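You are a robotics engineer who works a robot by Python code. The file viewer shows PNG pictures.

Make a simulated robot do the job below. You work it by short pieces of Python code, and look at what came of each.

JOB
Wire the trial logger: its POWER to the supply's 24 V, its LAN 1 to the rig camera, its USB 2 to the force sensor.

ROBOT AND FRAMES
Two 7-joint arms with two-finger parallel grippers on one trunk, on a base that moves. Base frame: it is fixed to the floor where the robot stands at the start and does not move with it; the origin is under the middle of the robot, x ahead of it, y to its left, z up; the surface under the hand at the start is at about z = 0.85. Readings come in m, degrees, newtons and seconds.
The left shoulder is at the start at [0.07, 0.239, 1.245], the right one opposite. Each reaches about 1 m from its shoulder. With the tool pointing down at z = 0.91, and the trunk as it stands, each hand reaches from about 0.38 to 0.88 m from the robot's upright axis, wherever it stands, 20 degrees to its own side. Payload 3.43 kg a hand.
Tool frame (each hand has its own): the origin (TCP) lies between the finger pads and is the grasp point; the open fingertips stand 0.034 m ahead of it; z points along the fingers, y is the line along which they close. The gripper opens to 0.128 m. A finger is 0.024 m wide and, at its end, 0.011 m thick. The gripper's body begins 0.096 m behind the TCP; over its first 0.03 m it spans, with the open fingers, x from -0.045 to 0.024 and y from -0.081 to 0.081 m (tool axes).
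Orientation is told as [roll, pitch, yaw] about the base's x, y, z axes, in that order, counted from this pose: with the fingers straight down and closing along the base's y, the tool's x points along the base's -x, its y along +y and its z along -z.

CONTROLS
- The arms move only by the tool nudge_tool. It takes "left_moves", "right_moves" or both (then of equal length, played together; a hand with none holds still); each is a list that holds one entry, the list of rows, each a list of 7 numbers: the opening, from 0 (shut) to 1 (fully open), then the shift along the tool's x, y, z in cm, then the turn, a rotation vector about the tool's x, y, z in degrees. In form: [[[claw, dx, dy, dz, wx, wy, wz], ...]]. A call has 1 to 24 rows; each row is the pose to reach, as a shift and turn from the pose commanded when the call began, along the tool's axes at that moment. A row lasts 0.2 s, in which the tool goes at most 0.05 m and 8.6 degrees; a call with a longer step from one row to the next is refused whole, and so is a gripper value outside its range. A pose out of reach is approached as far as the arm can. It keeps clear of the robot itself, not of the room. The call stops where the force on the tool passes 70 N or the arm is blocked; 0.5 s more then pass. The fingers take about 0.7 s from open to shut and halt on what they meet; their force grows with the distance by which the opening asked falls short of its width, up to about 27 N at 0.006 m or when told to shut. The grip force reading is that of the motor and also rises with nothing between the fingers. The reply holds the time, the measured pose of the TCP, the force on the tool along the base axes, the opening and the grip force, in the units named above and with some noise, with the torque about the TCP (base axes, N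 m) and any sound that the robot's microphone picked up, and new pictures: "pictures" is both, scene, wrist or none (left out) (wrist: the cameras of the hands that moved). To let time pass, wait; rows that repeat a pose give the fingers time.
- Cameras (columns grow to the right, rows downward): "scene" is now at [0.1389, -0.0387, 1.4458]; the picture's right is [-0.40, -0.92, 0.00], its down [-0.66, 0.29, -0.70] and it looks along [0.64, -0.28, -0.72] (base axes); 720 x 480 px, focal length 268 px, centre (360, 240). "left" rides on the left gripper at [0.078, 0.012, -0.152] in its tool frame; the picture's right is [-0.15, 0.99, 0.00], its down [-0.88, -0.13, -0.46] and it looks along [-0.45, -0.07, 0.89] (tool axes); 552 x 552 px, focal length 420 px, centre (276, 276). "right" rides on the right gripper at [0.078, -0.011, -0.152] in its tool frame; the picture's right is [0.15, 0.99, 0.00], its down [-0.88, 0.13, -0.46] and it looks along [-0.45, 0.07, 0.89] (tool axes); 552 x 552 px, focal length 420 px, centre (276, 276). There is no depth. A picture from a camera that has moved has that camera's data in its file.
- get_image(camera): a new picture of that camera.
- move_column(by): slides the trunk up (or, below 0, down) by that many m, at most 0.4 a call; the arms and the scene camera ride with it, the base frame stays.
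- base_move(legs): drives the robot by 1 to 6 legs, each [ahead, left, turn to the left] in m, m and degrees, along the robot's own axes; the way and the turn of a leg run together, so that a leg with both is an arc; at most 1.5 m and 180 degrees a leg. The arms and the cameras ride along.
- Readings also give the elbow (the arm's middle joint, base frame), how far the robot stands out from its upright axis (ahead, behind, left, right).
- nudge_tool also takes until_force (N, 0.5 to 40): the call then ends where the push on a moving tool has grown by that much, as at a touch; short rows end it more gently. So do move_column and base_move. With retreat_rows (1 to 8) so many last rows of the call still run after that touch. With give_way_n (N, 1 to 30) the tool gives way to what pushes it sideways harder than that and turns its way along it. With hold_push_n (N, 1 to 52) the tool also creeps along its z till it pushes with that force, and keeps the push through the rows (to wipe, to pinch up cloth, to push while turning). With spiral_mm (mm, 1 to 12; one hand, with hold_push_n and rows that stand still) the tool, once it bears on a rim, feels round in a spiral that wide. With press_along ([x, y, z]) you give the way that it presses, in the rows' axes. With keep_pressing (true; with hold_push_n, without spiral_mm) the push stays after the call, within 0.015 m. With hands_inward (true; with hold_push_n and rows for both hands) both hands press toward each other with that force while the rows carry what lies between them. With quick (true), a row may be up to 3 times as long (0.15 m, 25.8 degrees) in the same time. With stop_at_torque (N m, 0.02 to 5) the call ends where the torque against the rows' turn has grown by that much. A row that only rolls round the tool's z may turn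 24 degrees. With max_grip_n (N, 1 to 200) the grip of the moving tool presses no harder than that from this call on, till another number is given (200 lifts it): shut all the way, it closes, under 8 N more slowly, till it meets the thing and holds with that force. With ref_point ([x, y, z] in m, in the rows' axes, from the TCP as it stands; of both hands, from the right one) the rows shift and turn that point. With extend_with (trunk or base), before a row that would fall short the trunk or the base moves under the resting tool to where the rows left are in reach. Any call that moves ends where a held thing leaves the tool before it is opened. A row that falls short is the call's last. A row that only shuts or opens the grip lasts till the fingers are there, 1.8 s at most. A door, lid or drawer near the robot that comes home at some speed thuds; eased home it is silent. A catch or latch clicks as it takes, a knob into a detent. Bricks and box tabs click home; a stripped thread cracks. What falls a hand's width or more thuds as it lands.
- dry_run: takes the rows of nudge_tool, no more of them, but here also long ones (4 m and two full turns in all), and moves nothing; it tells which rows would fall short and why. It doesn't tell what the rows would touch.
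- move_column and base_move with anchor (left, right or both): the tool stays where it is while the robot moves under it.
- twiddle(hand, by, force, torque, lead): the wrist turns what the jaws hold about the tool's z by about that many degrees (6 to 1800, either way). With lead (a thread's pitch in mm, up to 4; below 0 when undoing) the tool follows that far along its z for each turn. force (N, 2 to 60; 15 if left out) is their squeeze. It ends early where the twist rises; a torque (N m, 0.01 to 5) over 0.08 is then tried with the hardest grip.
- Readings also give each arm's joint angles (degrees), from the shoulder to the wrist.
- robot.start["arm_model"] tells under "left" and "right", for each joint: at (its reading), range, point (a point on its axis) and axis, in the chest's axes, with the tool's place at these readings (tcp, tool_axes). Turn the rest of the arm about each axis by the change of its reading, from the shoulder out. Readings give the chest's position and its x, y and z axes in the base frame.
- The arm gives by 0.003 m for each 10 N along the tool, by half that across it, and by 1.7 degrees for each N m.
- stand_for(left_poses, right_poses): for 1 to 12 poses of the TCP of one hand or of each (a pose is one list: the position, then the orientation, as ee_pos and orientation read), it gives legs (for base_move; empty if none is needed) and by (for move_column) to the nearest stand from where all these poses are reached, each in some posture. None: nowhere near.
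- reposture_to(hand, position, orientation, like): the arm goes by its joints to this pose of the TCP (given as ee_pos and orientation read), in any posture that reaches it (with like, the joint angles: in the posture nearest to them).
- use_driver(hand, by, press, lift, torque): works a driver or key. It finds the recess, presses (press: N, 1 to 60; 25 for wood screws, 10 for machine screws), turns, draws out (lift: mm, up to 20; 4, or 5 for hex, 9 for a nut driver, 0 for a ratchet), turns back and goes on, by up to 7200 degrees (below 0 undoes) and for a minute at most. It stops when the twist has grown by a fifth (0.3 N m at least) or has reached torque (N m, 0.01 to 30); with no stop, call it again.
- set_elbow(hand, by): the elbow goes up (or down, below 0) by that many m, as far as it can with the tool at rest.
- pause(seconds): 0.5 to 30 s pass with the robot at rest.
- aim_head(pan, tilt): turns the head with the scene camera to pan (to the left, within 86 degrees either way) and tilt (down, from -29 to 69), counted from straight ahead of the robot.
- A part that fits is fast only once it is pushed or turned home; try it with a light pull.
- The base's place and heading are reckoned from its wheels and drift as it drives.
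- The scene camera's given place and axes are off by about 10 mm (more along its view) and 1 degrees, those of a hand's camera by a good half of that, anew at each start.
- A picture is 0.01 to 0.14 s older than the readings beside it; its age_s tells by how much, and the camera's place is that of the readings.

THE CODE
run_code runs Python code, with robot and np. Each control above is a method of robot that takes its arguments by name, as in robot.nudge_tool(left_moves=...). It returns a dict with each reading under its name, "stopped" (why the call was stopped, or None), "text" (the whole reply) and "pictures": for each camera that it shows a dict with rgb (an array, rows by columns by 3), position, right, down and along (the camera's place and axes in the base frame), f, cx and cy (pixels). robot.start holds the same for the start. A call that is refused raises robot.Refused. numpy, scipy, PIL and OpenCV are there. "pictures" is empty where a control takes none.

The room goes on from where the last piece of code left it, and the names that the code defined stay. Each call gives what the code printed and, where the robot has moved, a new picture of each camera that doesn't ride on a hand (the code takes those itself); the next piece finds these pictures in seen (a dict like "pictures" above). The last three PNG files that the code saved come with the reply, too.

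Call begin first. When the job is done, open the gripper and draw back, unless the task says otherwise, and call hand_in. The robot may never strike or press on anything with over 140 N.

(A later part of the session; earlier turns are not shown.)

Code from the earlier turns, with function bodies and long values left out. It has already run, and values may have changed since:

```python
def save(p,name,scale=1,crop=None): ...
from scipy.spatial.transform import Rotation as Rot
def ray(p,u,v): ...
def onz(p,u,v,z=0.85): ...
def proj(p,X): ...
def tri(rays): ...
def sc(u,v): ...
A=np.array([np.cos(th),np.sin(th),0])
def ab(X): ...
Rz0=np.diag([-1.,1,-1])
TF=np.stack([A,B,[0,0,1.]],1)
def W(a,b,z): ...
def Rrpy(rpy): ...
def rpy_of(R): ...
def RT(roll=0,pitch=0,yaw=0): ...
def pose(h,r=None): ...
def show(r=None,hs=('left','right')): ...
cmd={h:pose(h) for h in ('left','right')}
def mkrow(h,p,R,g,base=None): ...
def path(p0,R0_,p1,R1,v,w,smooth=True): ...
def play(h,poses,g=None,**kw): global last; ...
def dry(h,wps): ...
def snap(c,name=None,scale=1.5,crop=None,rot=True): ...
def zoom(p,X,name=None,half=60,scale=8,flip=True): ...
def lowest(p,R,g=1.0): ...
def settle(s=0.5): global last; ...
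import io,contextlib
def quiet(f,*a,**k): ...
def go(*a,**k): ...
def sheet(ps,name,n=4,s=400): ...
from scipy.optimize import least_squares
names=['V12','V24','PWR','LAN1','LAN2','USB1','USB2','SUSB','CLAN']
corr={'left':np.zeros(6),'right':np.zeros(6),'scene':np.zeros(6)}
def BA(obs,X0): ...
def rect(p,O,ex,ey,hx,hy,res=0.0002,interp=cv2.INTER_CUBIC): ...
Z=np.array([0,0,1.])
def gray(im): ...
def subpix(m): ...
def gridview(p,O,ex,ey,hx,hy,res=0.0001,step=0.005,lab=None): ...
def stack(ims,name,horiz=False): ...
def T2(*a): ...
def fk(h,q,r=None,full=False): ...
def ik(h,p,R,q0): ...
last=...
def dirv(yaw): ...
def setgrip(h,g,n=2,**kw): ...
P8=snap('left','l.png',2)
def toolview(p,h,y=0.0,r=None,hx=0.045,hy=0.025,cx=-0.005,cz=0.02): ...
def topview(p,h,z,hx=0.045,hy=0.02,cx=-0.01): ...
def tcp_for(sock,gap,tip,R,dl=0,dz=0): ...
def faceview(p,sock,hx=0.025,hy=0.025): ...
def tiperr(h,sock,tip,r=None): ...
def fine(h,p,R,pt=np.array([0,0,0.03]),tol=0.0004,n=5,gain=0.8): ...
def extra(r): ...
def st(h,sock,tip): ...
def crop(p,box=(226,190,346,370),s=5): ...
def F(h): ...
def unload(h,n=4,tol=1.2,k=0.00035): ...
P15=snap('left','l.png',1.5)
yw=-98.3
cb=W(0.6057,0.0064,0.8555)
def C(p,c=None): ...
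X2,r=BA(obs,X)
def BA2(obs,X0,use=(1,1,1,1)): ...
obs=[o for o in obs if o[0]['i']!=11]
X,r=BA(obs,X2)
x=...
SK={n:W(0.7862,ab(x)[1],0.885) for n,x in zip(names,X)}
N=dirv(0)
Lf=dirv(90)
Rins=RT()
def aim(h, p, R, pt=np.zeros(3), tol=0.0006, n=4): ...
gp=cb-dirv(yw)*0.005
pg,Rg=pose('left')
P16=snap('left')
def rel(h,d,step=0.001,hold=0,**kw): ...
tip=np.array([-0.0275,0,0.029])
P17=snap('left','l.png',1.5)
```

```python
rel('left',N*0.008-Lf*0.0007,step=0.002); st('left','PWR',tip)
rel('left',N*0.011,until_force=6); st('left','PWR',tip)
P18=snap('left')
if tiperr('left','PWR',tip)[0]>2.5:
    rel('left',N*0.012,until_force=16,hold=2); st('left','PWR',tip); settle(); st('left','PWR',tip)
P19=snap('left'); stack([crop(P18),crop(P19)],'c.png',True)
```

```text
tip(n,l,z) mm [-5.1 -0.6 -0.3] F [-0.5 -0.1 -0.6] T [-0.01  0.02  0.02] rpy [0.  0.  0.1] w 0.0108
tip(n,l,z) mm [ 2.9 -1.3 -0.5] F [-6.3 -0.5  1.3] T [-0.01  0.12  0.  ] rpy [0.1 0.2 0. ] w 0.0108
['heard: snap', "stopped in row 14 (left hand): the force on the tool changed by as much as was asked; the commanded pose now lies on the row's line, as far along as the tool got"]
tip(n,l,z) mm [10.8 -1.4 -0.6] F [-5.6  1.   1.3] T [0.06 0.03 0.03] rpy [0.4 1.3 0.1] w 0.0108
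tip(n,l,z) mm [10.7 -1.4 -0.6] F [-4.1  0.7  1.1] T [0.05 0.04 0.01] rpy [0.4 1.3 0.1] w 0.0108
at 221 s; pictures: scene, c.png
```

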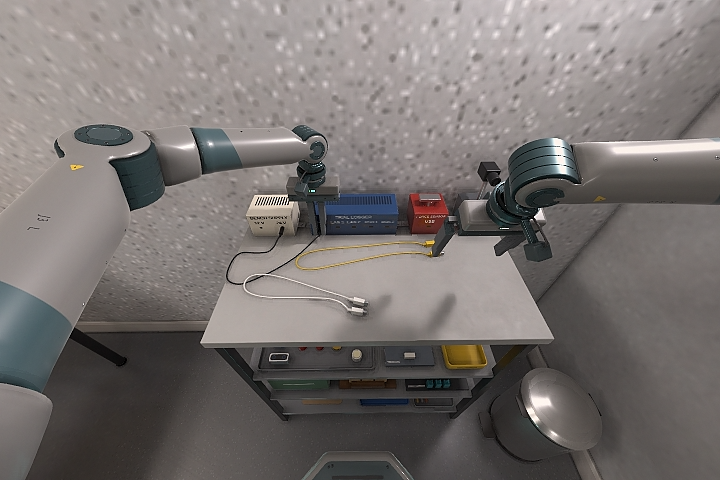

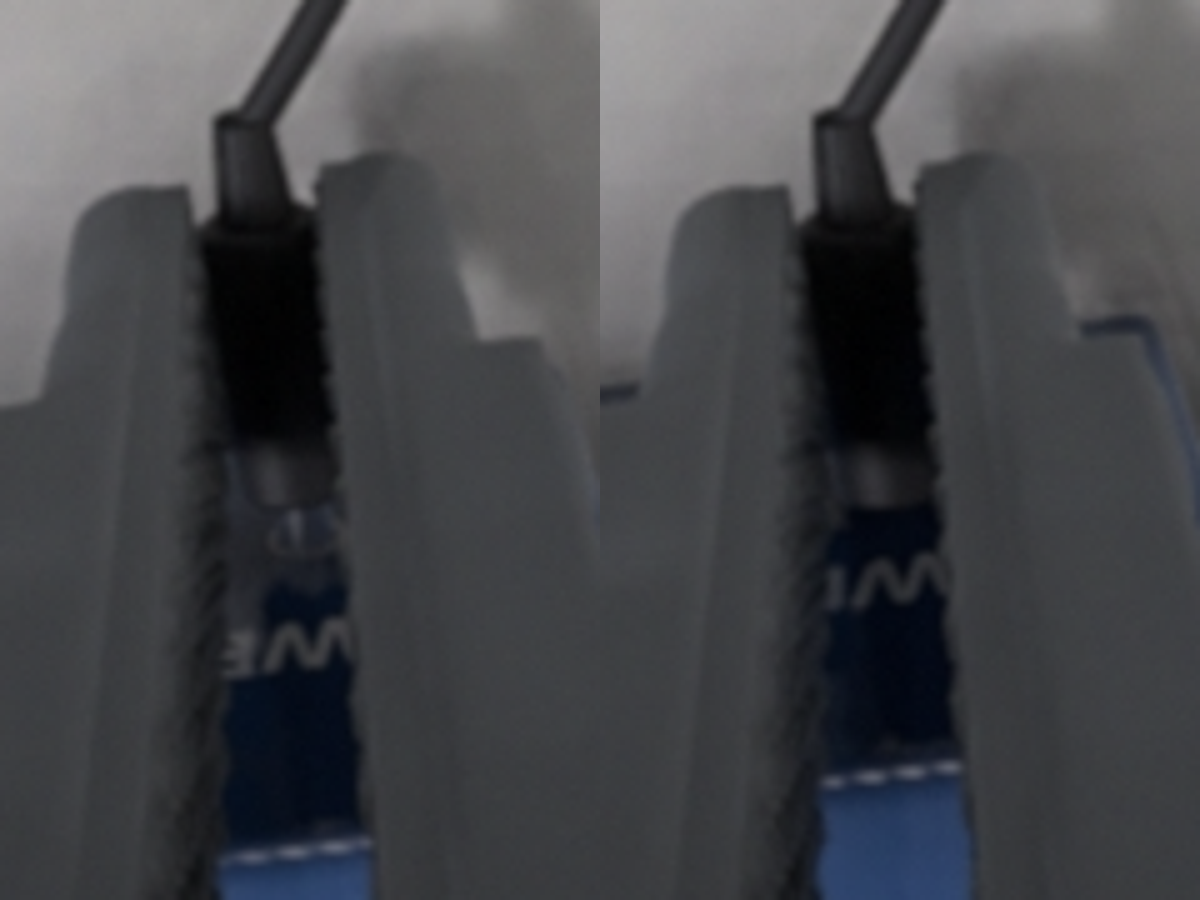

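```python
def finish(h,sock,tip,g=0.22,back=0.005):
    settle(0.6); f=F(h); rel(h,N*(f[0]-3.0)*0.00035,hold=3); print('pull:',end=' '); st(h,sock,tip)
    rel(h,N*0.004,hold=2); print('repush:',end=' '); st(h,sock,tip)
    f=F(h); rel(h,TF@(f+np.array([1.0,0,0]))*0.0003,hold=1); st(h,sock,tip)
    cmd[h]=pose(h); extra(setgrip(h,g,4))
    p,R=pose(h); go(h,p+Z*0.05-N*back,v=0.015); settle()
finish('left','PWR',tip)
P20=snap('left','l.png',1.5)
go('left',W(0.745,0.08,0.985),RT(0,0,-30))
go('left',W(0.76,0.05,0.98),RT(0,0,-90)); settle()
P21=snap('left'); gridview(P21,SK['PWR'],-Lf,-N,0.025,0.03).save('y.png')
go('left',W(0.62,0.10,1.03),RT(0,0,-20)); show()
```

```text
pull: tip(n,l,z) mm [10.8 -1.5 -0.6] F [ 1.6 -1.1  1.9] T [-0.01 -0.1  -0.01] rpy [ 0.3  0.9 -0.1] w 0.0108
repush: tip(n,l,z) mm [10.6 -1.5 -0.8] F [-3.8  1.8  2.8] T [ 0.01 -0.03  0.04] rpy [0.3 1.4 0. ] w 0.0108
tip(n,l,z) mm [10.6 -1.5 -0.7] F [-4.3  0.9  4.2] T [ 0.01  0.05 -0.05] rpy [0.3 1.4 0. ] w 0.0108
left abz [0.6198 0.1016 1.0293] rpy [  0.1  -0.1 -20. ] F [-0.1  0.6  0.2] T [-0.02 -0.03 -0.01] w 0.0276 gf 0.1 q [104.6, 29.1, -102.9, 106.8, 100.2, -80.8, 55.8] elb [0.5003 0.4171 1.3142]
right abz [ 0.5808 -0.2494  1.0198] rpy [  0.  -20.2   0.1] F [-1.   0.1  0.5] T [-0.02  0.02  0.  ] w 0.128 gf 0.0 q [105.2, 53.5, -105.3, 132.7, -105.7, 77.8, -99.2] elb [ 0.3929 -0.568   1.2896]
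at 237 s; pictures: scene, l.png, y.png
```

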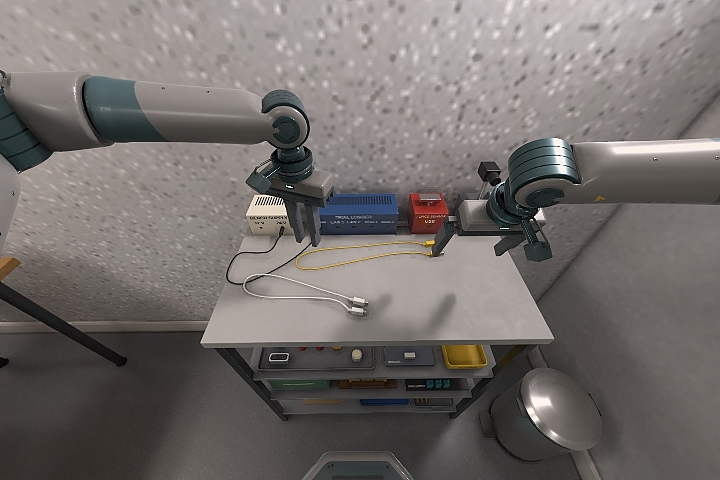

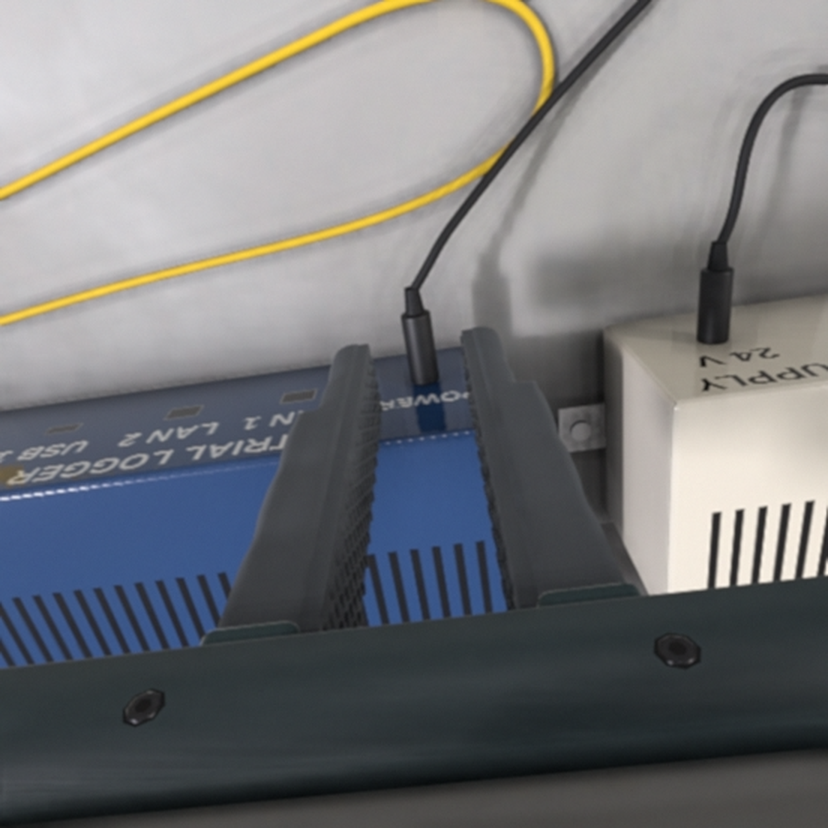

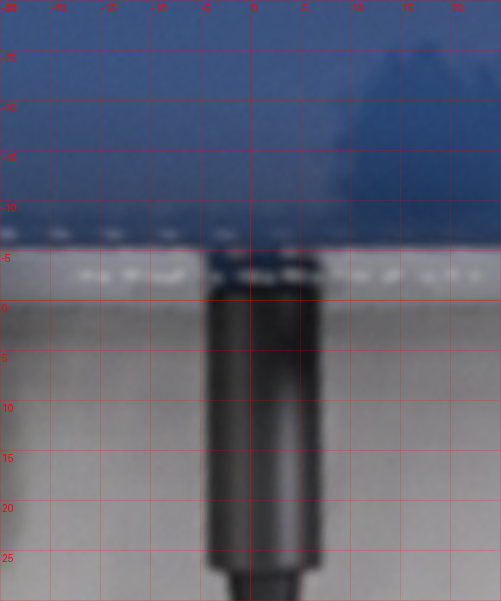

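```python
print(last['chest position'],last['trunk travel left (down, up)'])
S1=snap('scene'); o,d=ray(S1,487,172); 
for a_ in (0.79,0.83): print('cam head',ab(o+d*(a_-o@A)/(d@A)))
H=W(0.66,-0.02,0.96)   # plug body's front face centre at hand-over
def hpose(H,roll,xf,zf,pitch=0,yaw=0):
    # tool pose with the plug's front-face centre at tool (xf,0,zf); plug points along yaw
    R=TF@Rot.from_euler('z',yaw,degrees=True).as_matrix()@Rot.from_euler('x',roll,degrees=True).as_matrix()@Rot.from_euler('y',pitch,degrees=True).as_matrix()@Rz0
    return H-R@np.array([xf,0,zf]),R
for h,roll,xf in (('right',45,0.003),('left',-45,-0.0235),('left',-45,0.003),('right',45,-0.0235)):
    p_,R_=hpose(H,roll,xf,0.026); print(h,ab(p_),ik(h,p_,R_,last[h+'_joint angles']),lowest(p_,R_,0.3))
print(ik('right',W(0.74,-0.24,0.884),RT(0,0,-83),last['right_joint angles']))
print(ik('left',W(0.70,-0.245,0.884),RT(0,0,-83),last['left_joint angles']))
print(ik('left',W(0.76,-0.097,0.911),RT(0,0,0),last['left_joint angles']))
print(ik('right',W(0.76,-0.37,0.911),RT(0,-20,0),last['right_joint angles']))
```

```text
[0.0509, -0.0204, 1.2245] [-0.704, 0.236]
cam head [ 0.79   -0.324   1.0696]
cam head [ 0.83   -0.3457  1.0456]
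right [ 0.663  -0.0384  0.9784] (array([  77.,   38.,  -83.,   99.,  -74.,   52., -129.]), 0.0) 0.9329885209586738
left [ 0.6365 -0.0016  0.9784] (array([ 83.,  36., -92., 104., 104., -44.,  59.]), 0.0) 0.9329885209586738
left [ 0.663  -0.0016  0.9784] (array([ 82.,  35., -91.,  99., 107., -47.,  54.]), 0.0) 0.9329885209586738
right [ 0.6365 -0.0384  0.9784] (array([  78.,   40.,  -85.,  105.,  -75.,   50., -125.]), 0.0) 0.9329885209586738
(array([  88.,   34., -103.,   80.,  -90.,   76.,  -51.]), 0.0)
(array([ 80., -23., -90.,  36.,  81., -82., -23.]), 8.4)
(array([  89.,   -7., -105.,   48.,   99.,  -78.,   55.]), 0.0)
(array([  92.,   51., -108.,   92., -104.,   59., -134.]), 0.0)
at 237 s; pictures: none, as the robot has not moved
```

```python
pG,RG=hpose(H,45,0.003,0.026); pR,RR=hpose(H,-45,-0.028,0.026)
go('left',pR-RR[:,2]*0.10,RR,g=0.25)
go('right',pG,RG,g=0.10); settle()
dry('left',[(pR-RR[:,2]*0.05,RR),(pR,RR),(pR+N*0.0045,RR)])
go('left',pR-RR[:,2]*0.04,RR,v=0.015); settle(); show()
a1=snap('left'); a2=snap('right'); sheet([a1,a2],'c.png',2,800)
```

```text
every row is in reach
left abz [0.6327 0.0277 1.0049] rpy [-45.2   0.    0. ] F [0.7 0.4 0.3] T [ 0.    0.02 -0.03] w 0.0317 gf 0.1 q [84.7, 40.7, -91.3, 107.2, 106.9, -46.0, 57.5] elb [0.4675 0.4893 1.1968]
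right abz [ 0.6615 -0.0369  0.9777] rpy [45.1  0.   0. ] F [ 0.9 -0.7  0.6] T [ 0.01 -0.01 -0.01] w 0.0131 gf 0.0 q [81.0, 38.5, -89.3, 100.1, -71.0, 48.2, -129.8] elb [ 0.4678 -0.4831  1.1733]
at 245 s; pictures: scene, c.png
```

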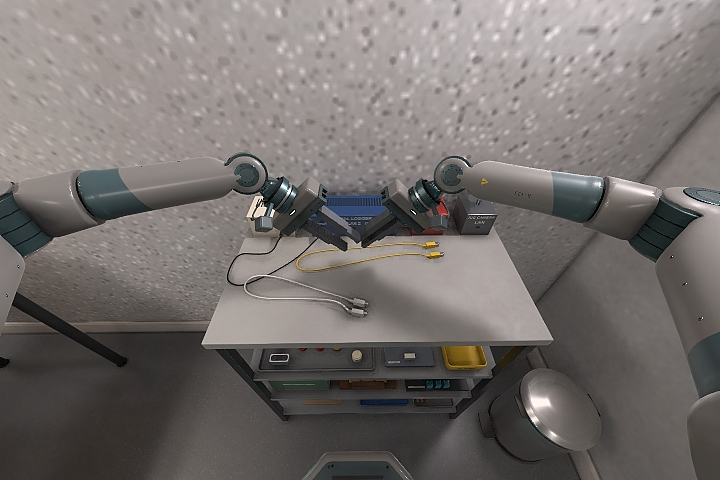

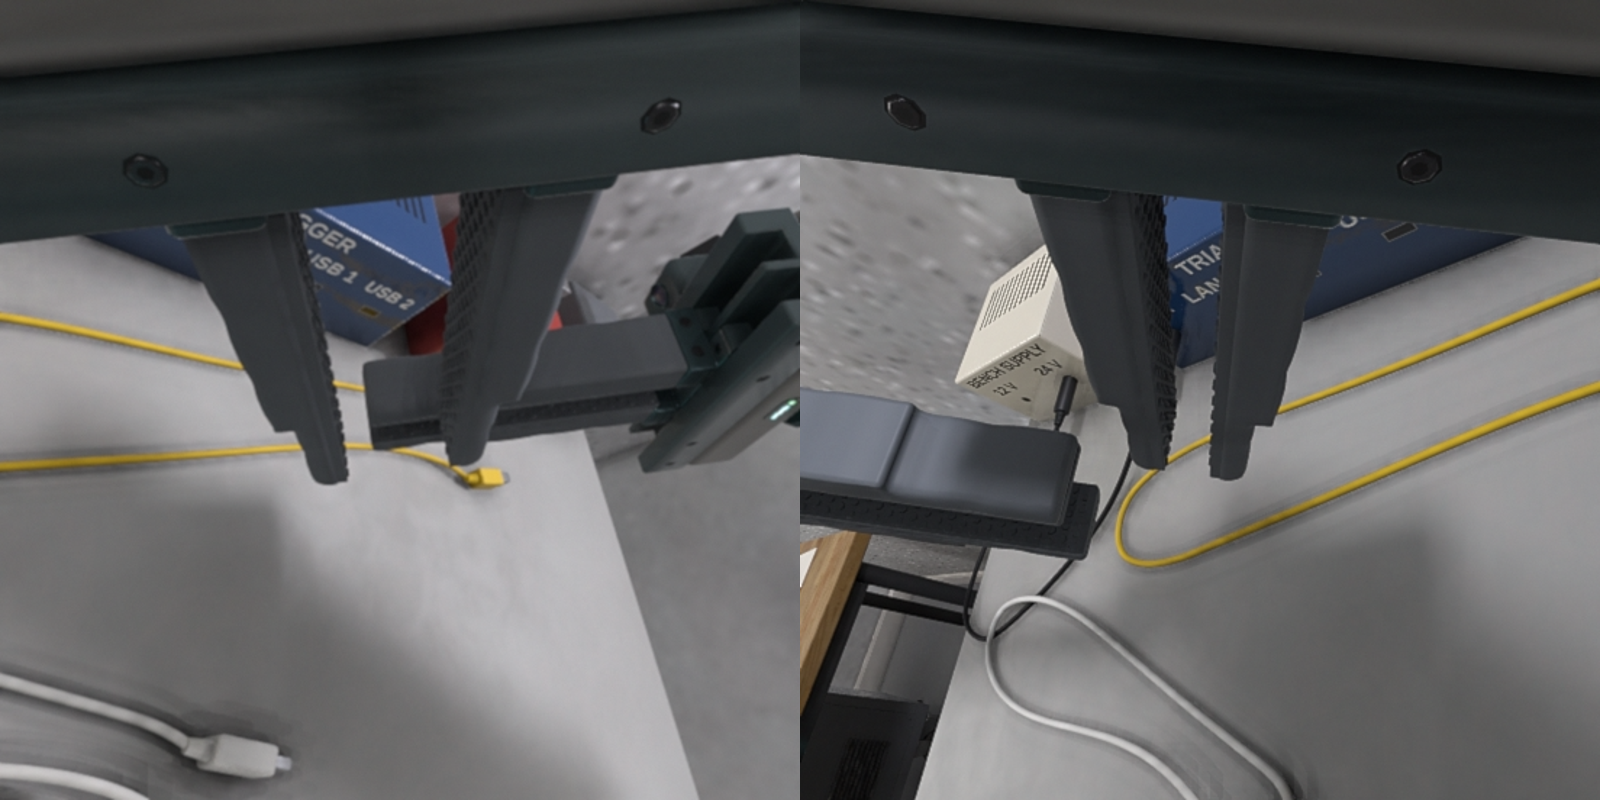

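```python
go('left',pR,RR,v=0.004,until_force=4); settle(); show()
a1=snap('left'); a2=snap('right')
def other_in(h):  # other hand's finger corners in h's tool frame
    o='left' if h=='right' else 'right'; p,R=pose(h); po,Ro=pose(o); return R.T@(po+Ro@np.array([0,0,0.026])-p)
print(other_in('left'),other_in('right'))
stack([topview(a1,'left',0.026,cx=0,hy=0.03),topview(a2,'right',0.026,cx=0,hy=0.03)],'c.png')
go('left',pR-RR[:,2]*0.10,RR,v=0.02)
```

```text
left abz [ 0.6324 -0.003   0.9791] rpy [-44.7   0.    0. ] F [ 0.6 -0.5  0.4] T [ 0.02 -0.02  0.03] w 0.0317 gf 0.1 q [83.5, 36.7, -93.6, 105.9, 103.1, -43.2, 60.4] elb [0.4831 0.4668 1.1892]
right abz [ 0.6614 -0.0371  0.9777] rpy [45.1  0.   0. ] F [-0.6  0.1  0.5] T [-0.    0.03  0.  ] w 0.0131 gf 0.1 q [80.9, 38.5, -89.4, 100.0, -71.0, 48.1, -129.9] elb [ 0.4702 -0.4837  1.1727]
[-0.029   0.0028  0.025 ] [ 0.029  -0.001   0.0232]
at 251 s; pictures: scene, c.png
```

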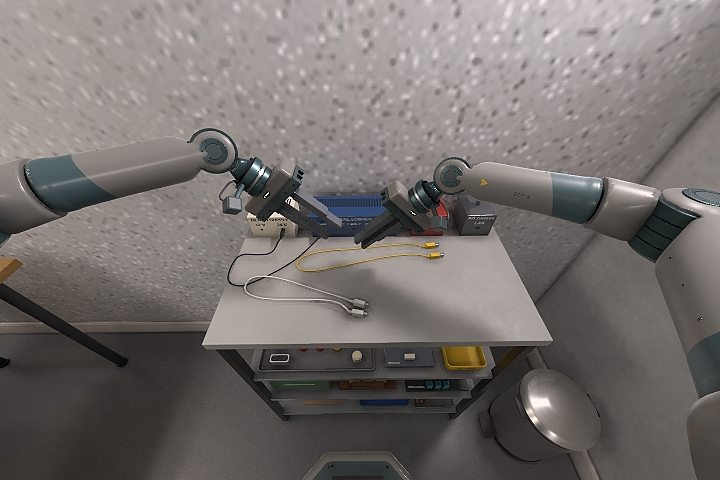

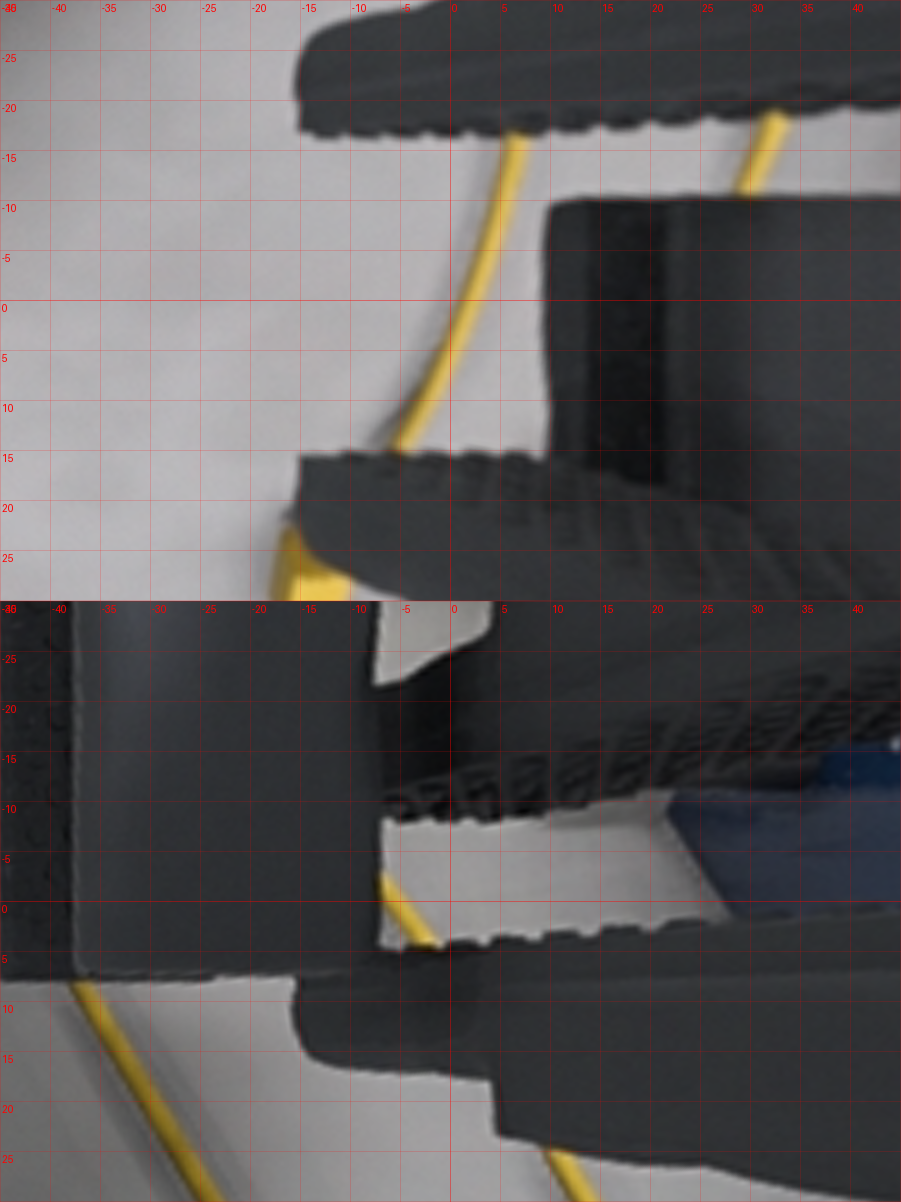

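```python
go('left',W(0.60,0.16,1.05),RT(-30,0,0))
yw=-83.4; fb=W(0.7408,-0.2377,0.8577)
go('right',W(0.66,-0.18,0.99),RT(0,0,-40),g=0.21)
go('right',W(0.735,-0.23,0.99),RT(0,0,yw))
gp=fb+dirv(yw)*0.003
go('right',np.r_[gp[:2],0.915],RT(0,0,yw),v=0.015); settle(); show(hs=['right'])
Q7=snap('right','r1.png',1.5)
gridview(Q7,np.r_[fb[:2],0.8655],dirv(yw),dirv(yw-90),0.05,0.03).save('y.png')
```

```text
right abz [ 0.7408 -0.2377  0.9153] rpy [  0.1   0.1 -83.6] F [-0.1  0.4  0.3] T [ 0.   -0.01  0.01] w 0.0268 gf 0.1 q [94.5, 33.5, -110.2, 82.4, -84.1, 72.7, -49.3] elb [ 0.4895 -0.4533  1.2522]
at 260 s; pictures: scene, r1.png, y.png
```

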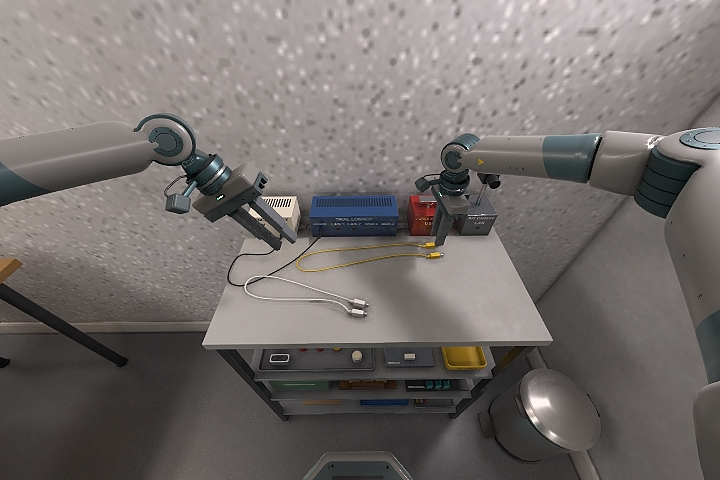

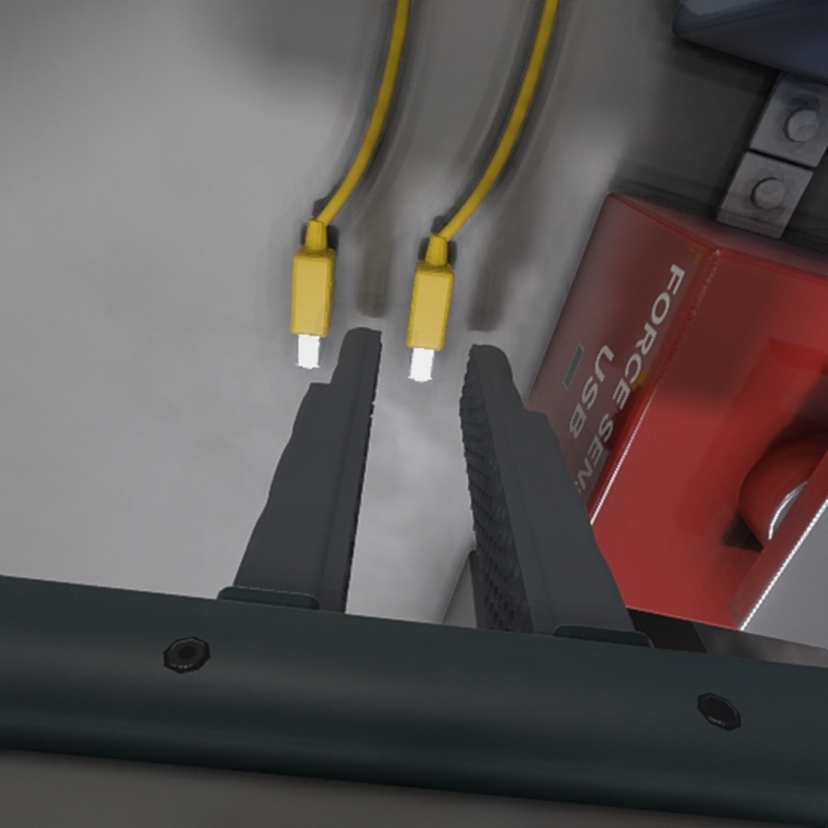

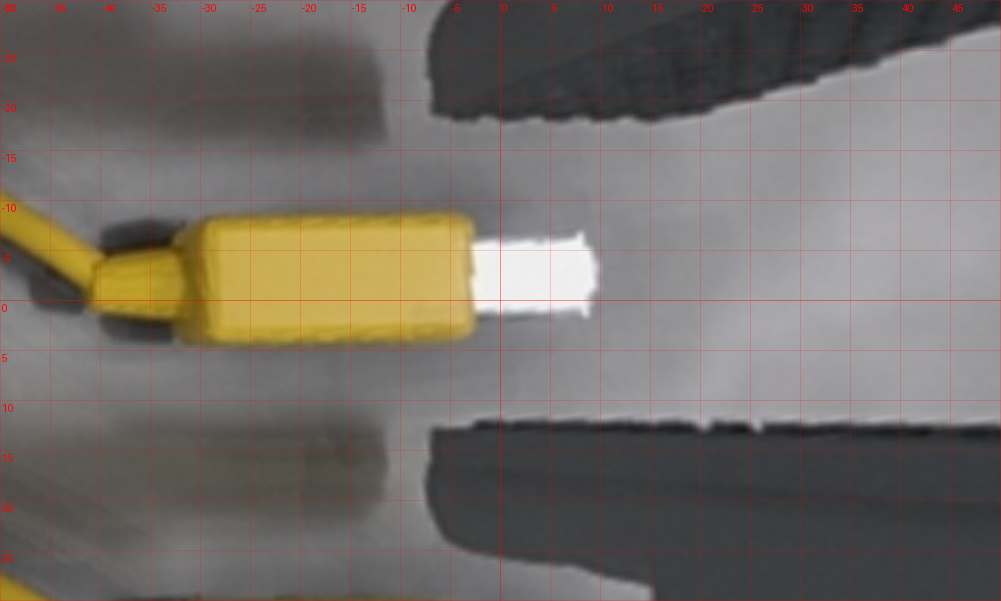

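```python
rel('right',-Z*0.024+dirv(yw)*0.0003,step=0.008)
rel('right',-Z*0.011,until_force=3); show(hs=['right'])
rel('right',Z*0.001); settle(); show(hs=['right'])
Q8=snap('right'); topview(Q8,'right',0.0185,cx=0.01).save('y.png')
```

```text
["stopped in row 11 (right hand): the force on the tool changed by as much as was asked; the commanded pose now lies on the row's line, as far along as the tool got"]
right abz [ 0.7406 -0.239   0.884 ] rpy [  0.    0.1 -83.6] F [0.2 0.1 0.4] T [-0.02  0.02  0.04] w 0.0268 gf 0.1 q [91.7, 33.0, -110.6, 81.1, -85.6, 70.6, -49.6] elb [ 0.4925 -0.4452  1.2307]
STOPPED stopped in row 11 (right hand): the force on the tool changed by as much as was asked; the commanded pose now lies on the row's line, as far along as the tool got
right abz [ 0.7418 -0.2404  0.8852] rpy [  0.1   0.1 -83.6] F [ 0.5 -0.4 -0.7] T [ 0.02 -0.   -0.01] w 0.0268 gf 0.0 q [91.8, 33.2, -110.5, 81.2, -85.7, 70.6, -49.7] elb [ 0.4932 -0.4526  1.2322]
at 265 s; pictures: scene, y.png
```

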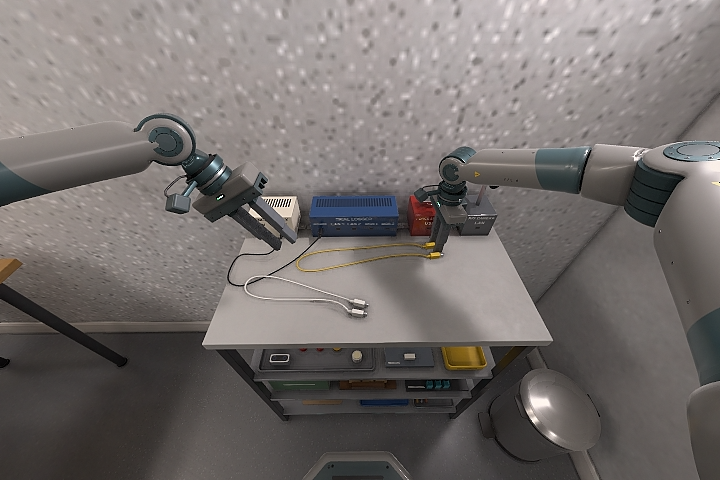

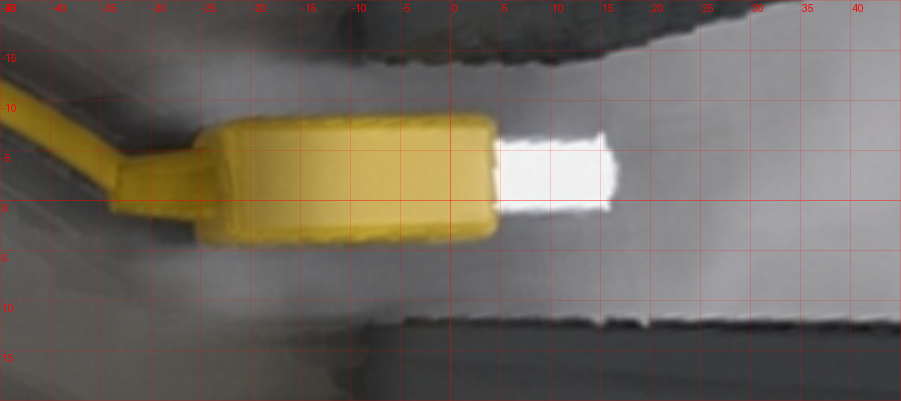

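```python
rel('right',-dirv(yw)*0.0015,hold=1)
extra(setgrip('right',0.0)); show(hs=['right'])
pg,Rg=pose('right'); Q9=snap('right')
go('right',pg+Z*0.06,v=0.012,floor=0.84); settle(); show(hs=['right'])
Q10=snap('right'); stack([topview(Q9,'right',0.0185,cx=0.01),topview(Q10,'right',0.0185,cx=0.01)],'y.png')
```

```text
right abz [ 0.7414 -0.2401  0.8865] rpy [  0.1   0.1 -83.6] F [-0.1 -0.5 -0.6] T [-0.01 -0.   -0.04] w 0.0118 gf 27.1 q [91.8, 33.0, -110.5, 81.2, -85.7, 70.7, -49.5] elb [ 0.4967 -0.4506  1.2324]
right abz [ 0.741  -0.2396  0.9454] rpy [  0.1   0.1 -83.6] F [-0.3 -0.6 -0.1] T [-0.02  0.   -0.02] w 0.0118 gf 27.4 q [96.3, 34.1, -108.5, 83.0, -83.1, 75.6, -49.5] elb [ 0.4861 -0.4593  1.2624]
at 269 s; pictures: scene, y.png
```

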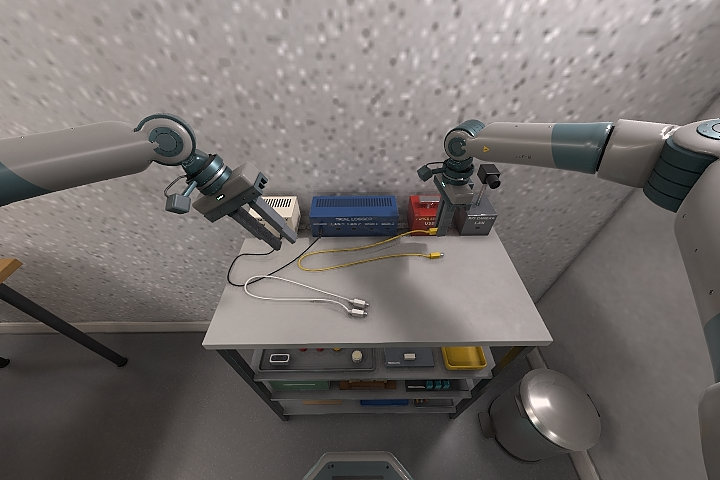

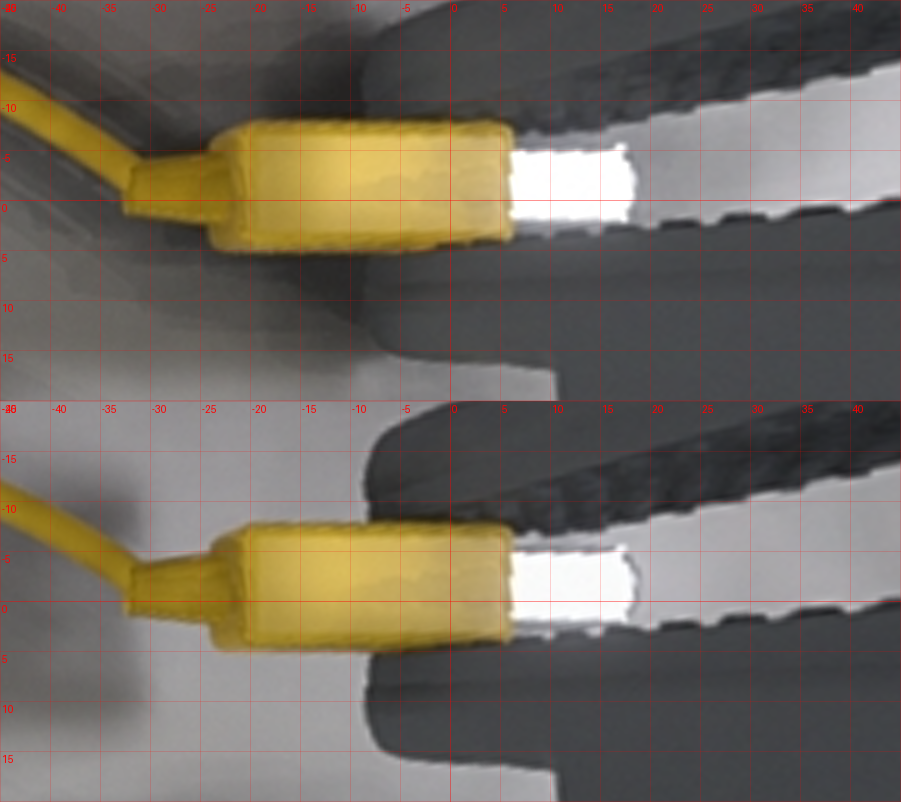

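```python
H=W(0.68,-0.01,0.96)
pG,RG=hpose(H,45,0.004,0.0275)
go('right',W(0.72,-0.17,0.99),RT(0,0,-60),v=0.02)
go('right',W(0.69,-0.06,0.99),RT(15,0,-10),v=0.02)
go('right',pG,RG,v=0.02); settle()
pg,Rg=pose('right'); Hm=pg+Rg@np.array([0.004,0,0.0275])
pR,RR=hpose(Hm,-45,-0.0245,0.026)
go('left',pR-RR[:,2]*0.10,RR,g=0.25)
go('left',pR-RR[:,2]*0.035,RR,v=0.015); settle(); show()
a1=snap('left'); a2=snap('right'); sheet([a1,a2],'c.png',2,800)
def relplug(p,h,Hm,d,depth): # view in the plane through the plug's near face, centred on its front
    pt,Rt=p['pose']; return gridview(p,Hm-Rt[:,2]*depth,-Rt[:,0],-Rt[:,1],0.045,0.025)
stack([relplug(a1,'left',Hm,N,0.006),topview(a2,'right',0.0185,cx=0.01)],'y.png')
```

```text
left abz [0.6551 0.0297 1.0018] rpy [-45.4   0.1  -0.2] F [-0.2  0.7  0.3] T [-0.03  0.02  0.01] w 0.0317 gf 0.1 q [82.5, 39.4, -89.4, 102.4, 108.9, -48.1, 52.7] elb [0.4726 0.484  1.193 ]
right abz [ 0.6834 -0.0329  0.9787] rpy [45.2  0.   0. ] F [-0.4 -0.3  0.2] T [ 0.02 -0.02 -0.02] w 0.0118 gf 27.1 q [77.8, 36.3, -85.0, 95.2, -71.7, 51.6, -132.3] elb [ 0.475  -0.4695  1.1638]
at 279 s; pictures: scene, c.png, y.png
```

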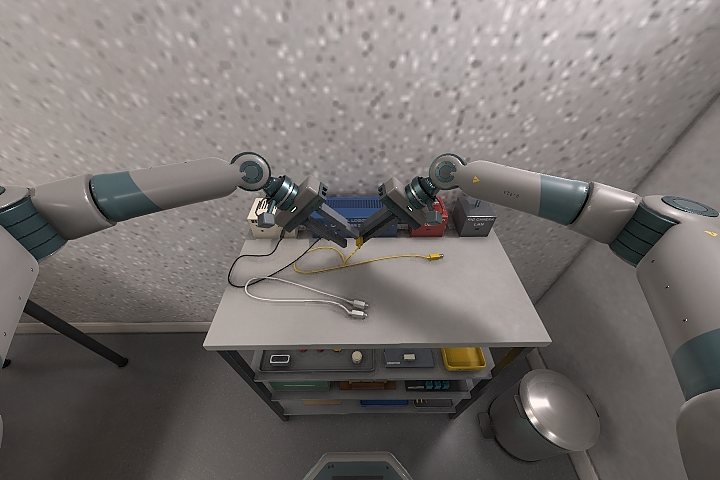

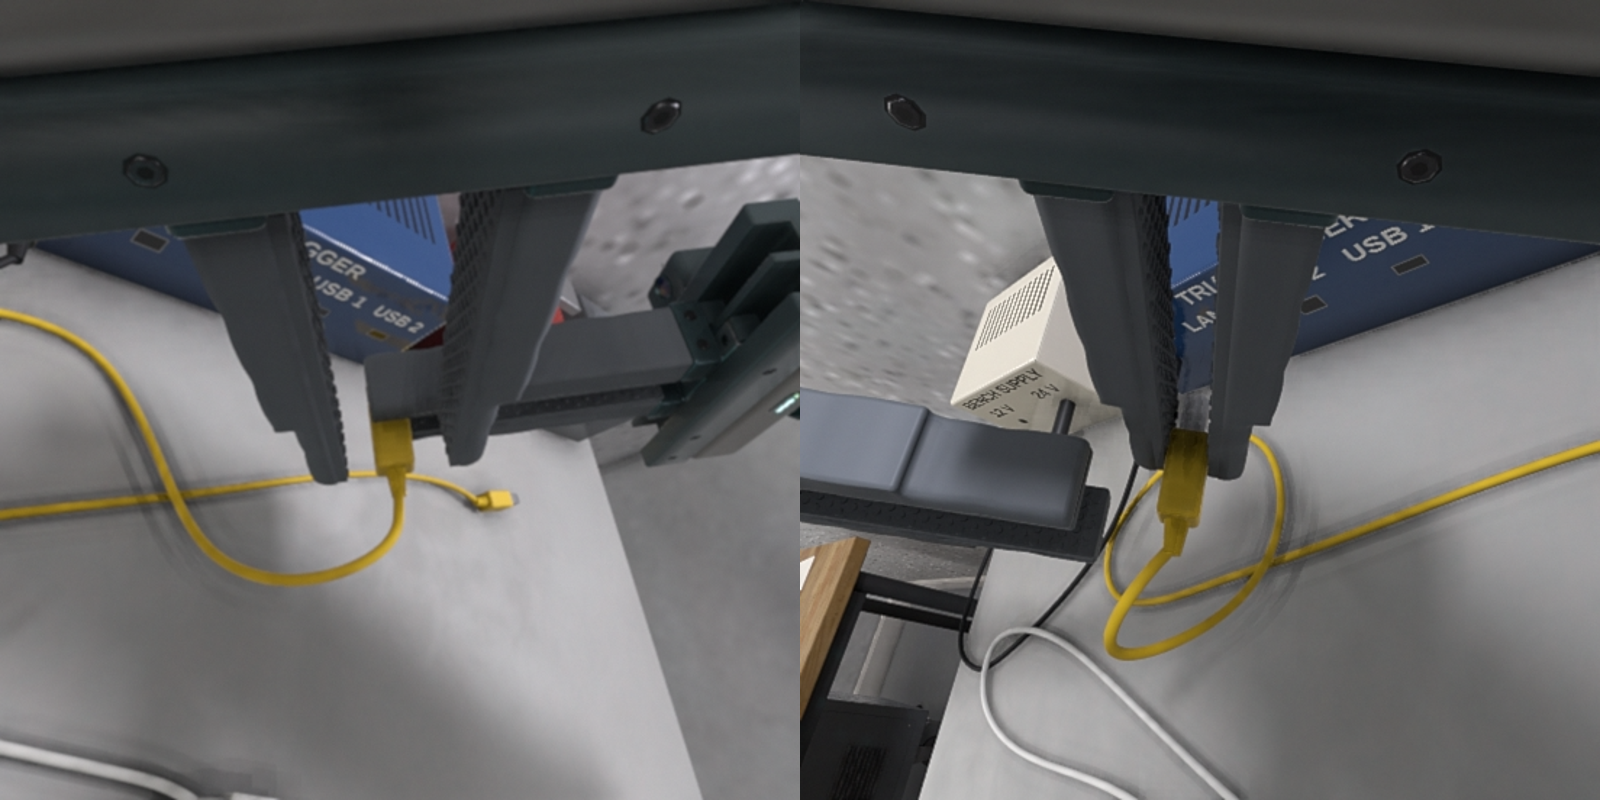

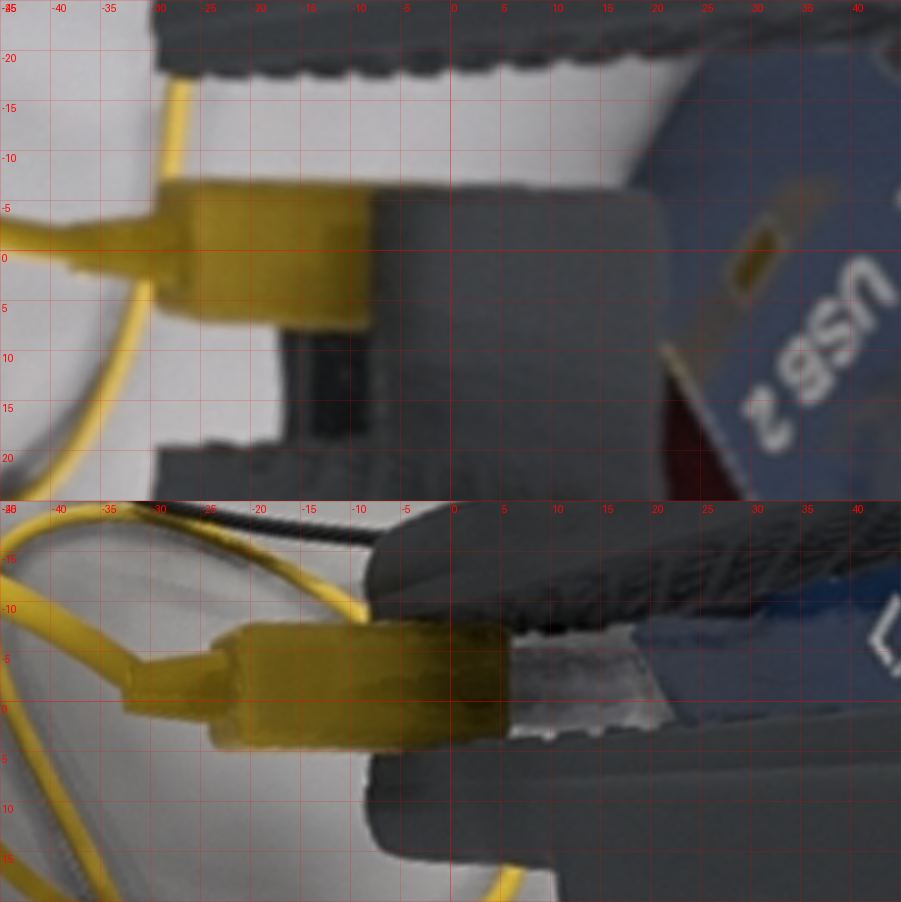

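```python
pl,Rl=pose('left')
go('left',pR,RR,v=0.004,until_force=4); settle(); show()
a1=snap('left'); a2=snap('right')
stack([topview(a1,'left',0.020,cx=0,hy=0.025),topview(a2,'right',0.0185,cx=0.01)],'y.png')
pl,Rl=pose('left'); pg,Rg=pose('right'); print(Rl.T@(pg+Rg@np.array([0.004,0,0.0275])-pl))
```

```text
left abz [0.6548 0.0061 0.9786] rpy [-44.9  -0.1  -0.1] F [0.9 0.4 0.4] T [-0.01 -0.01 -0.01] w 0.0317 gf 0.0 q [82.2, 36.4, -92.2, 101.4, 106.3, -44.7, 54.8] elb [0.4828 0.4665 1.1872]
right abz [ 0.6834 -0.0329  0.9787] rpy [45.2  0.   0. ] F [-0.5  0.7  0.2] T [-0.02 -0.04 -0.02] w 0.0118 gf 27.3 q [77.9, 36.3, -85.0, 95.3, -71.7, 51.7, -132.2] elb [ 0.4729 -0.469   1.1643]
[-0.0245 -0.0001  0.0274]
at 282 s; pictures: scene, y.png
```

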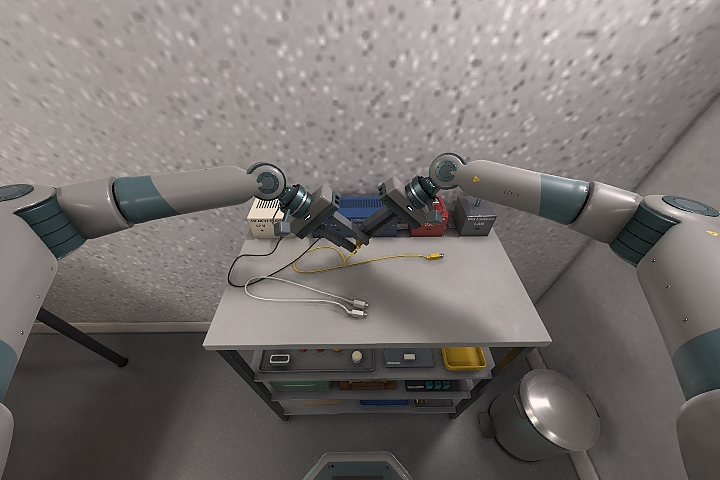

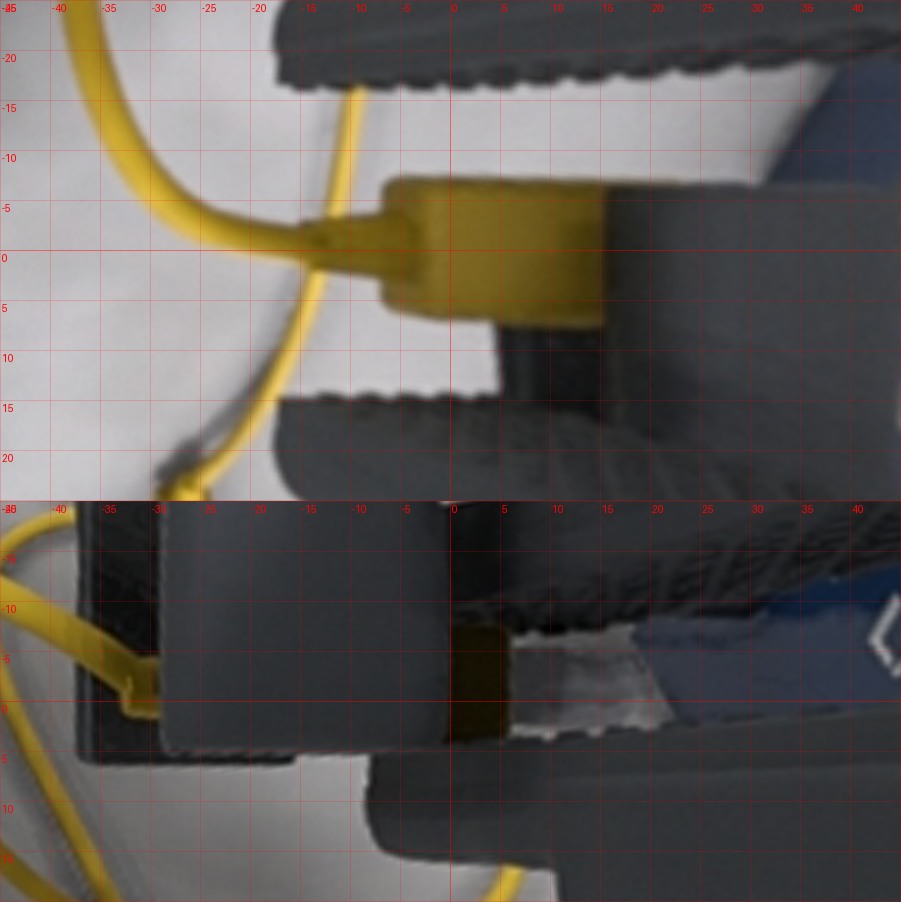

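```python
rel('left',Rl@np.array([-0.001,-0.0008,0.0025]),hold=1,until_force=4)
extra(setgrip('left',0.14,2)); extra(setgrip('left',0.0)); settle(); show()
a1=snap('left'); a2=snap('right')
pl,Rl=pose('left'); pg,Rg=pose('right'); face=Rl.T@(pg+Rg@np.array([0.004,0,0.0275])-pl); print(face)
v=[topview(a1,'left',face[2]-0.006,cx=0,hy=0.02),topview(a2,'right',0.0185,cx=0.01)]
if 0.012<last['left_grip_width']<0.016:
    cmd['right']=pose('right'); extra(setgrip('right',0.25,3))
    go('right',pg-Rg[:,2]*0.05+N*0.004,Rg,v=0.01); settle(); show()
    a3=snap('left'); a4=snap('right')
    v+=[topview(a3,'left',face[2]-0.006,cx=0,hy=0.02),toolview(a4,'left',cx=0,cz=0.026,hy=0.02)]
stack(v,'y.png')
```

```text
left abz [0.6561 0.0041 0.9777] rpy [-44.9   0.   -0.1] F [ 0.7 -0.2 -0.2] T [-0.02 -0.06  0.02] w 0.0138 gf 27.0 q [82.0, 36.0, -92.1, 100.9, 106.4, -44.8, 54.6] elb [0.4834 0.461  1.1829]
right abz [ 0.6834 -0.0329  0.9787] rpy [45.2  0.   0. ] F [-1.  -0.3 -0.3] T [ 0.03  0.01 -0.02] w 0.0118 gf 27.5 q [77.9, 36.3, -85.0, 95.2, -71.7, 51.7, -132.2] elb [ 0.4729 -0.469   1.1643]
[-0.0233  0.0006  0.0253]
left abz [0.6561 0.004  0.9777] rpy [-44.9   0.   -0.1] F [0.3 1.  0.4] T [ 0.02 -0.02  0.04] w 0.0138 gf 26.6 q [82.0, 36.0, -92.1, 100.9, 106.4, -44.8, 54.6] elb [0.4834 0.461  1.1829]
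right abz [ 0.6872 -0.0684  1.0141] rpy [45.3  0.1  0.3] F [-0.4  0.4  0.4] T [ 0.    0.02 -0.02] w 0.0319 gf 0.0 q [79.8, 39.9, -82.4, 95.6, -68.2, 56.1, -134.3] elb [ 0.4618 -0.4947  1.1772]
at 289 s; pictures: scene, y.png
```

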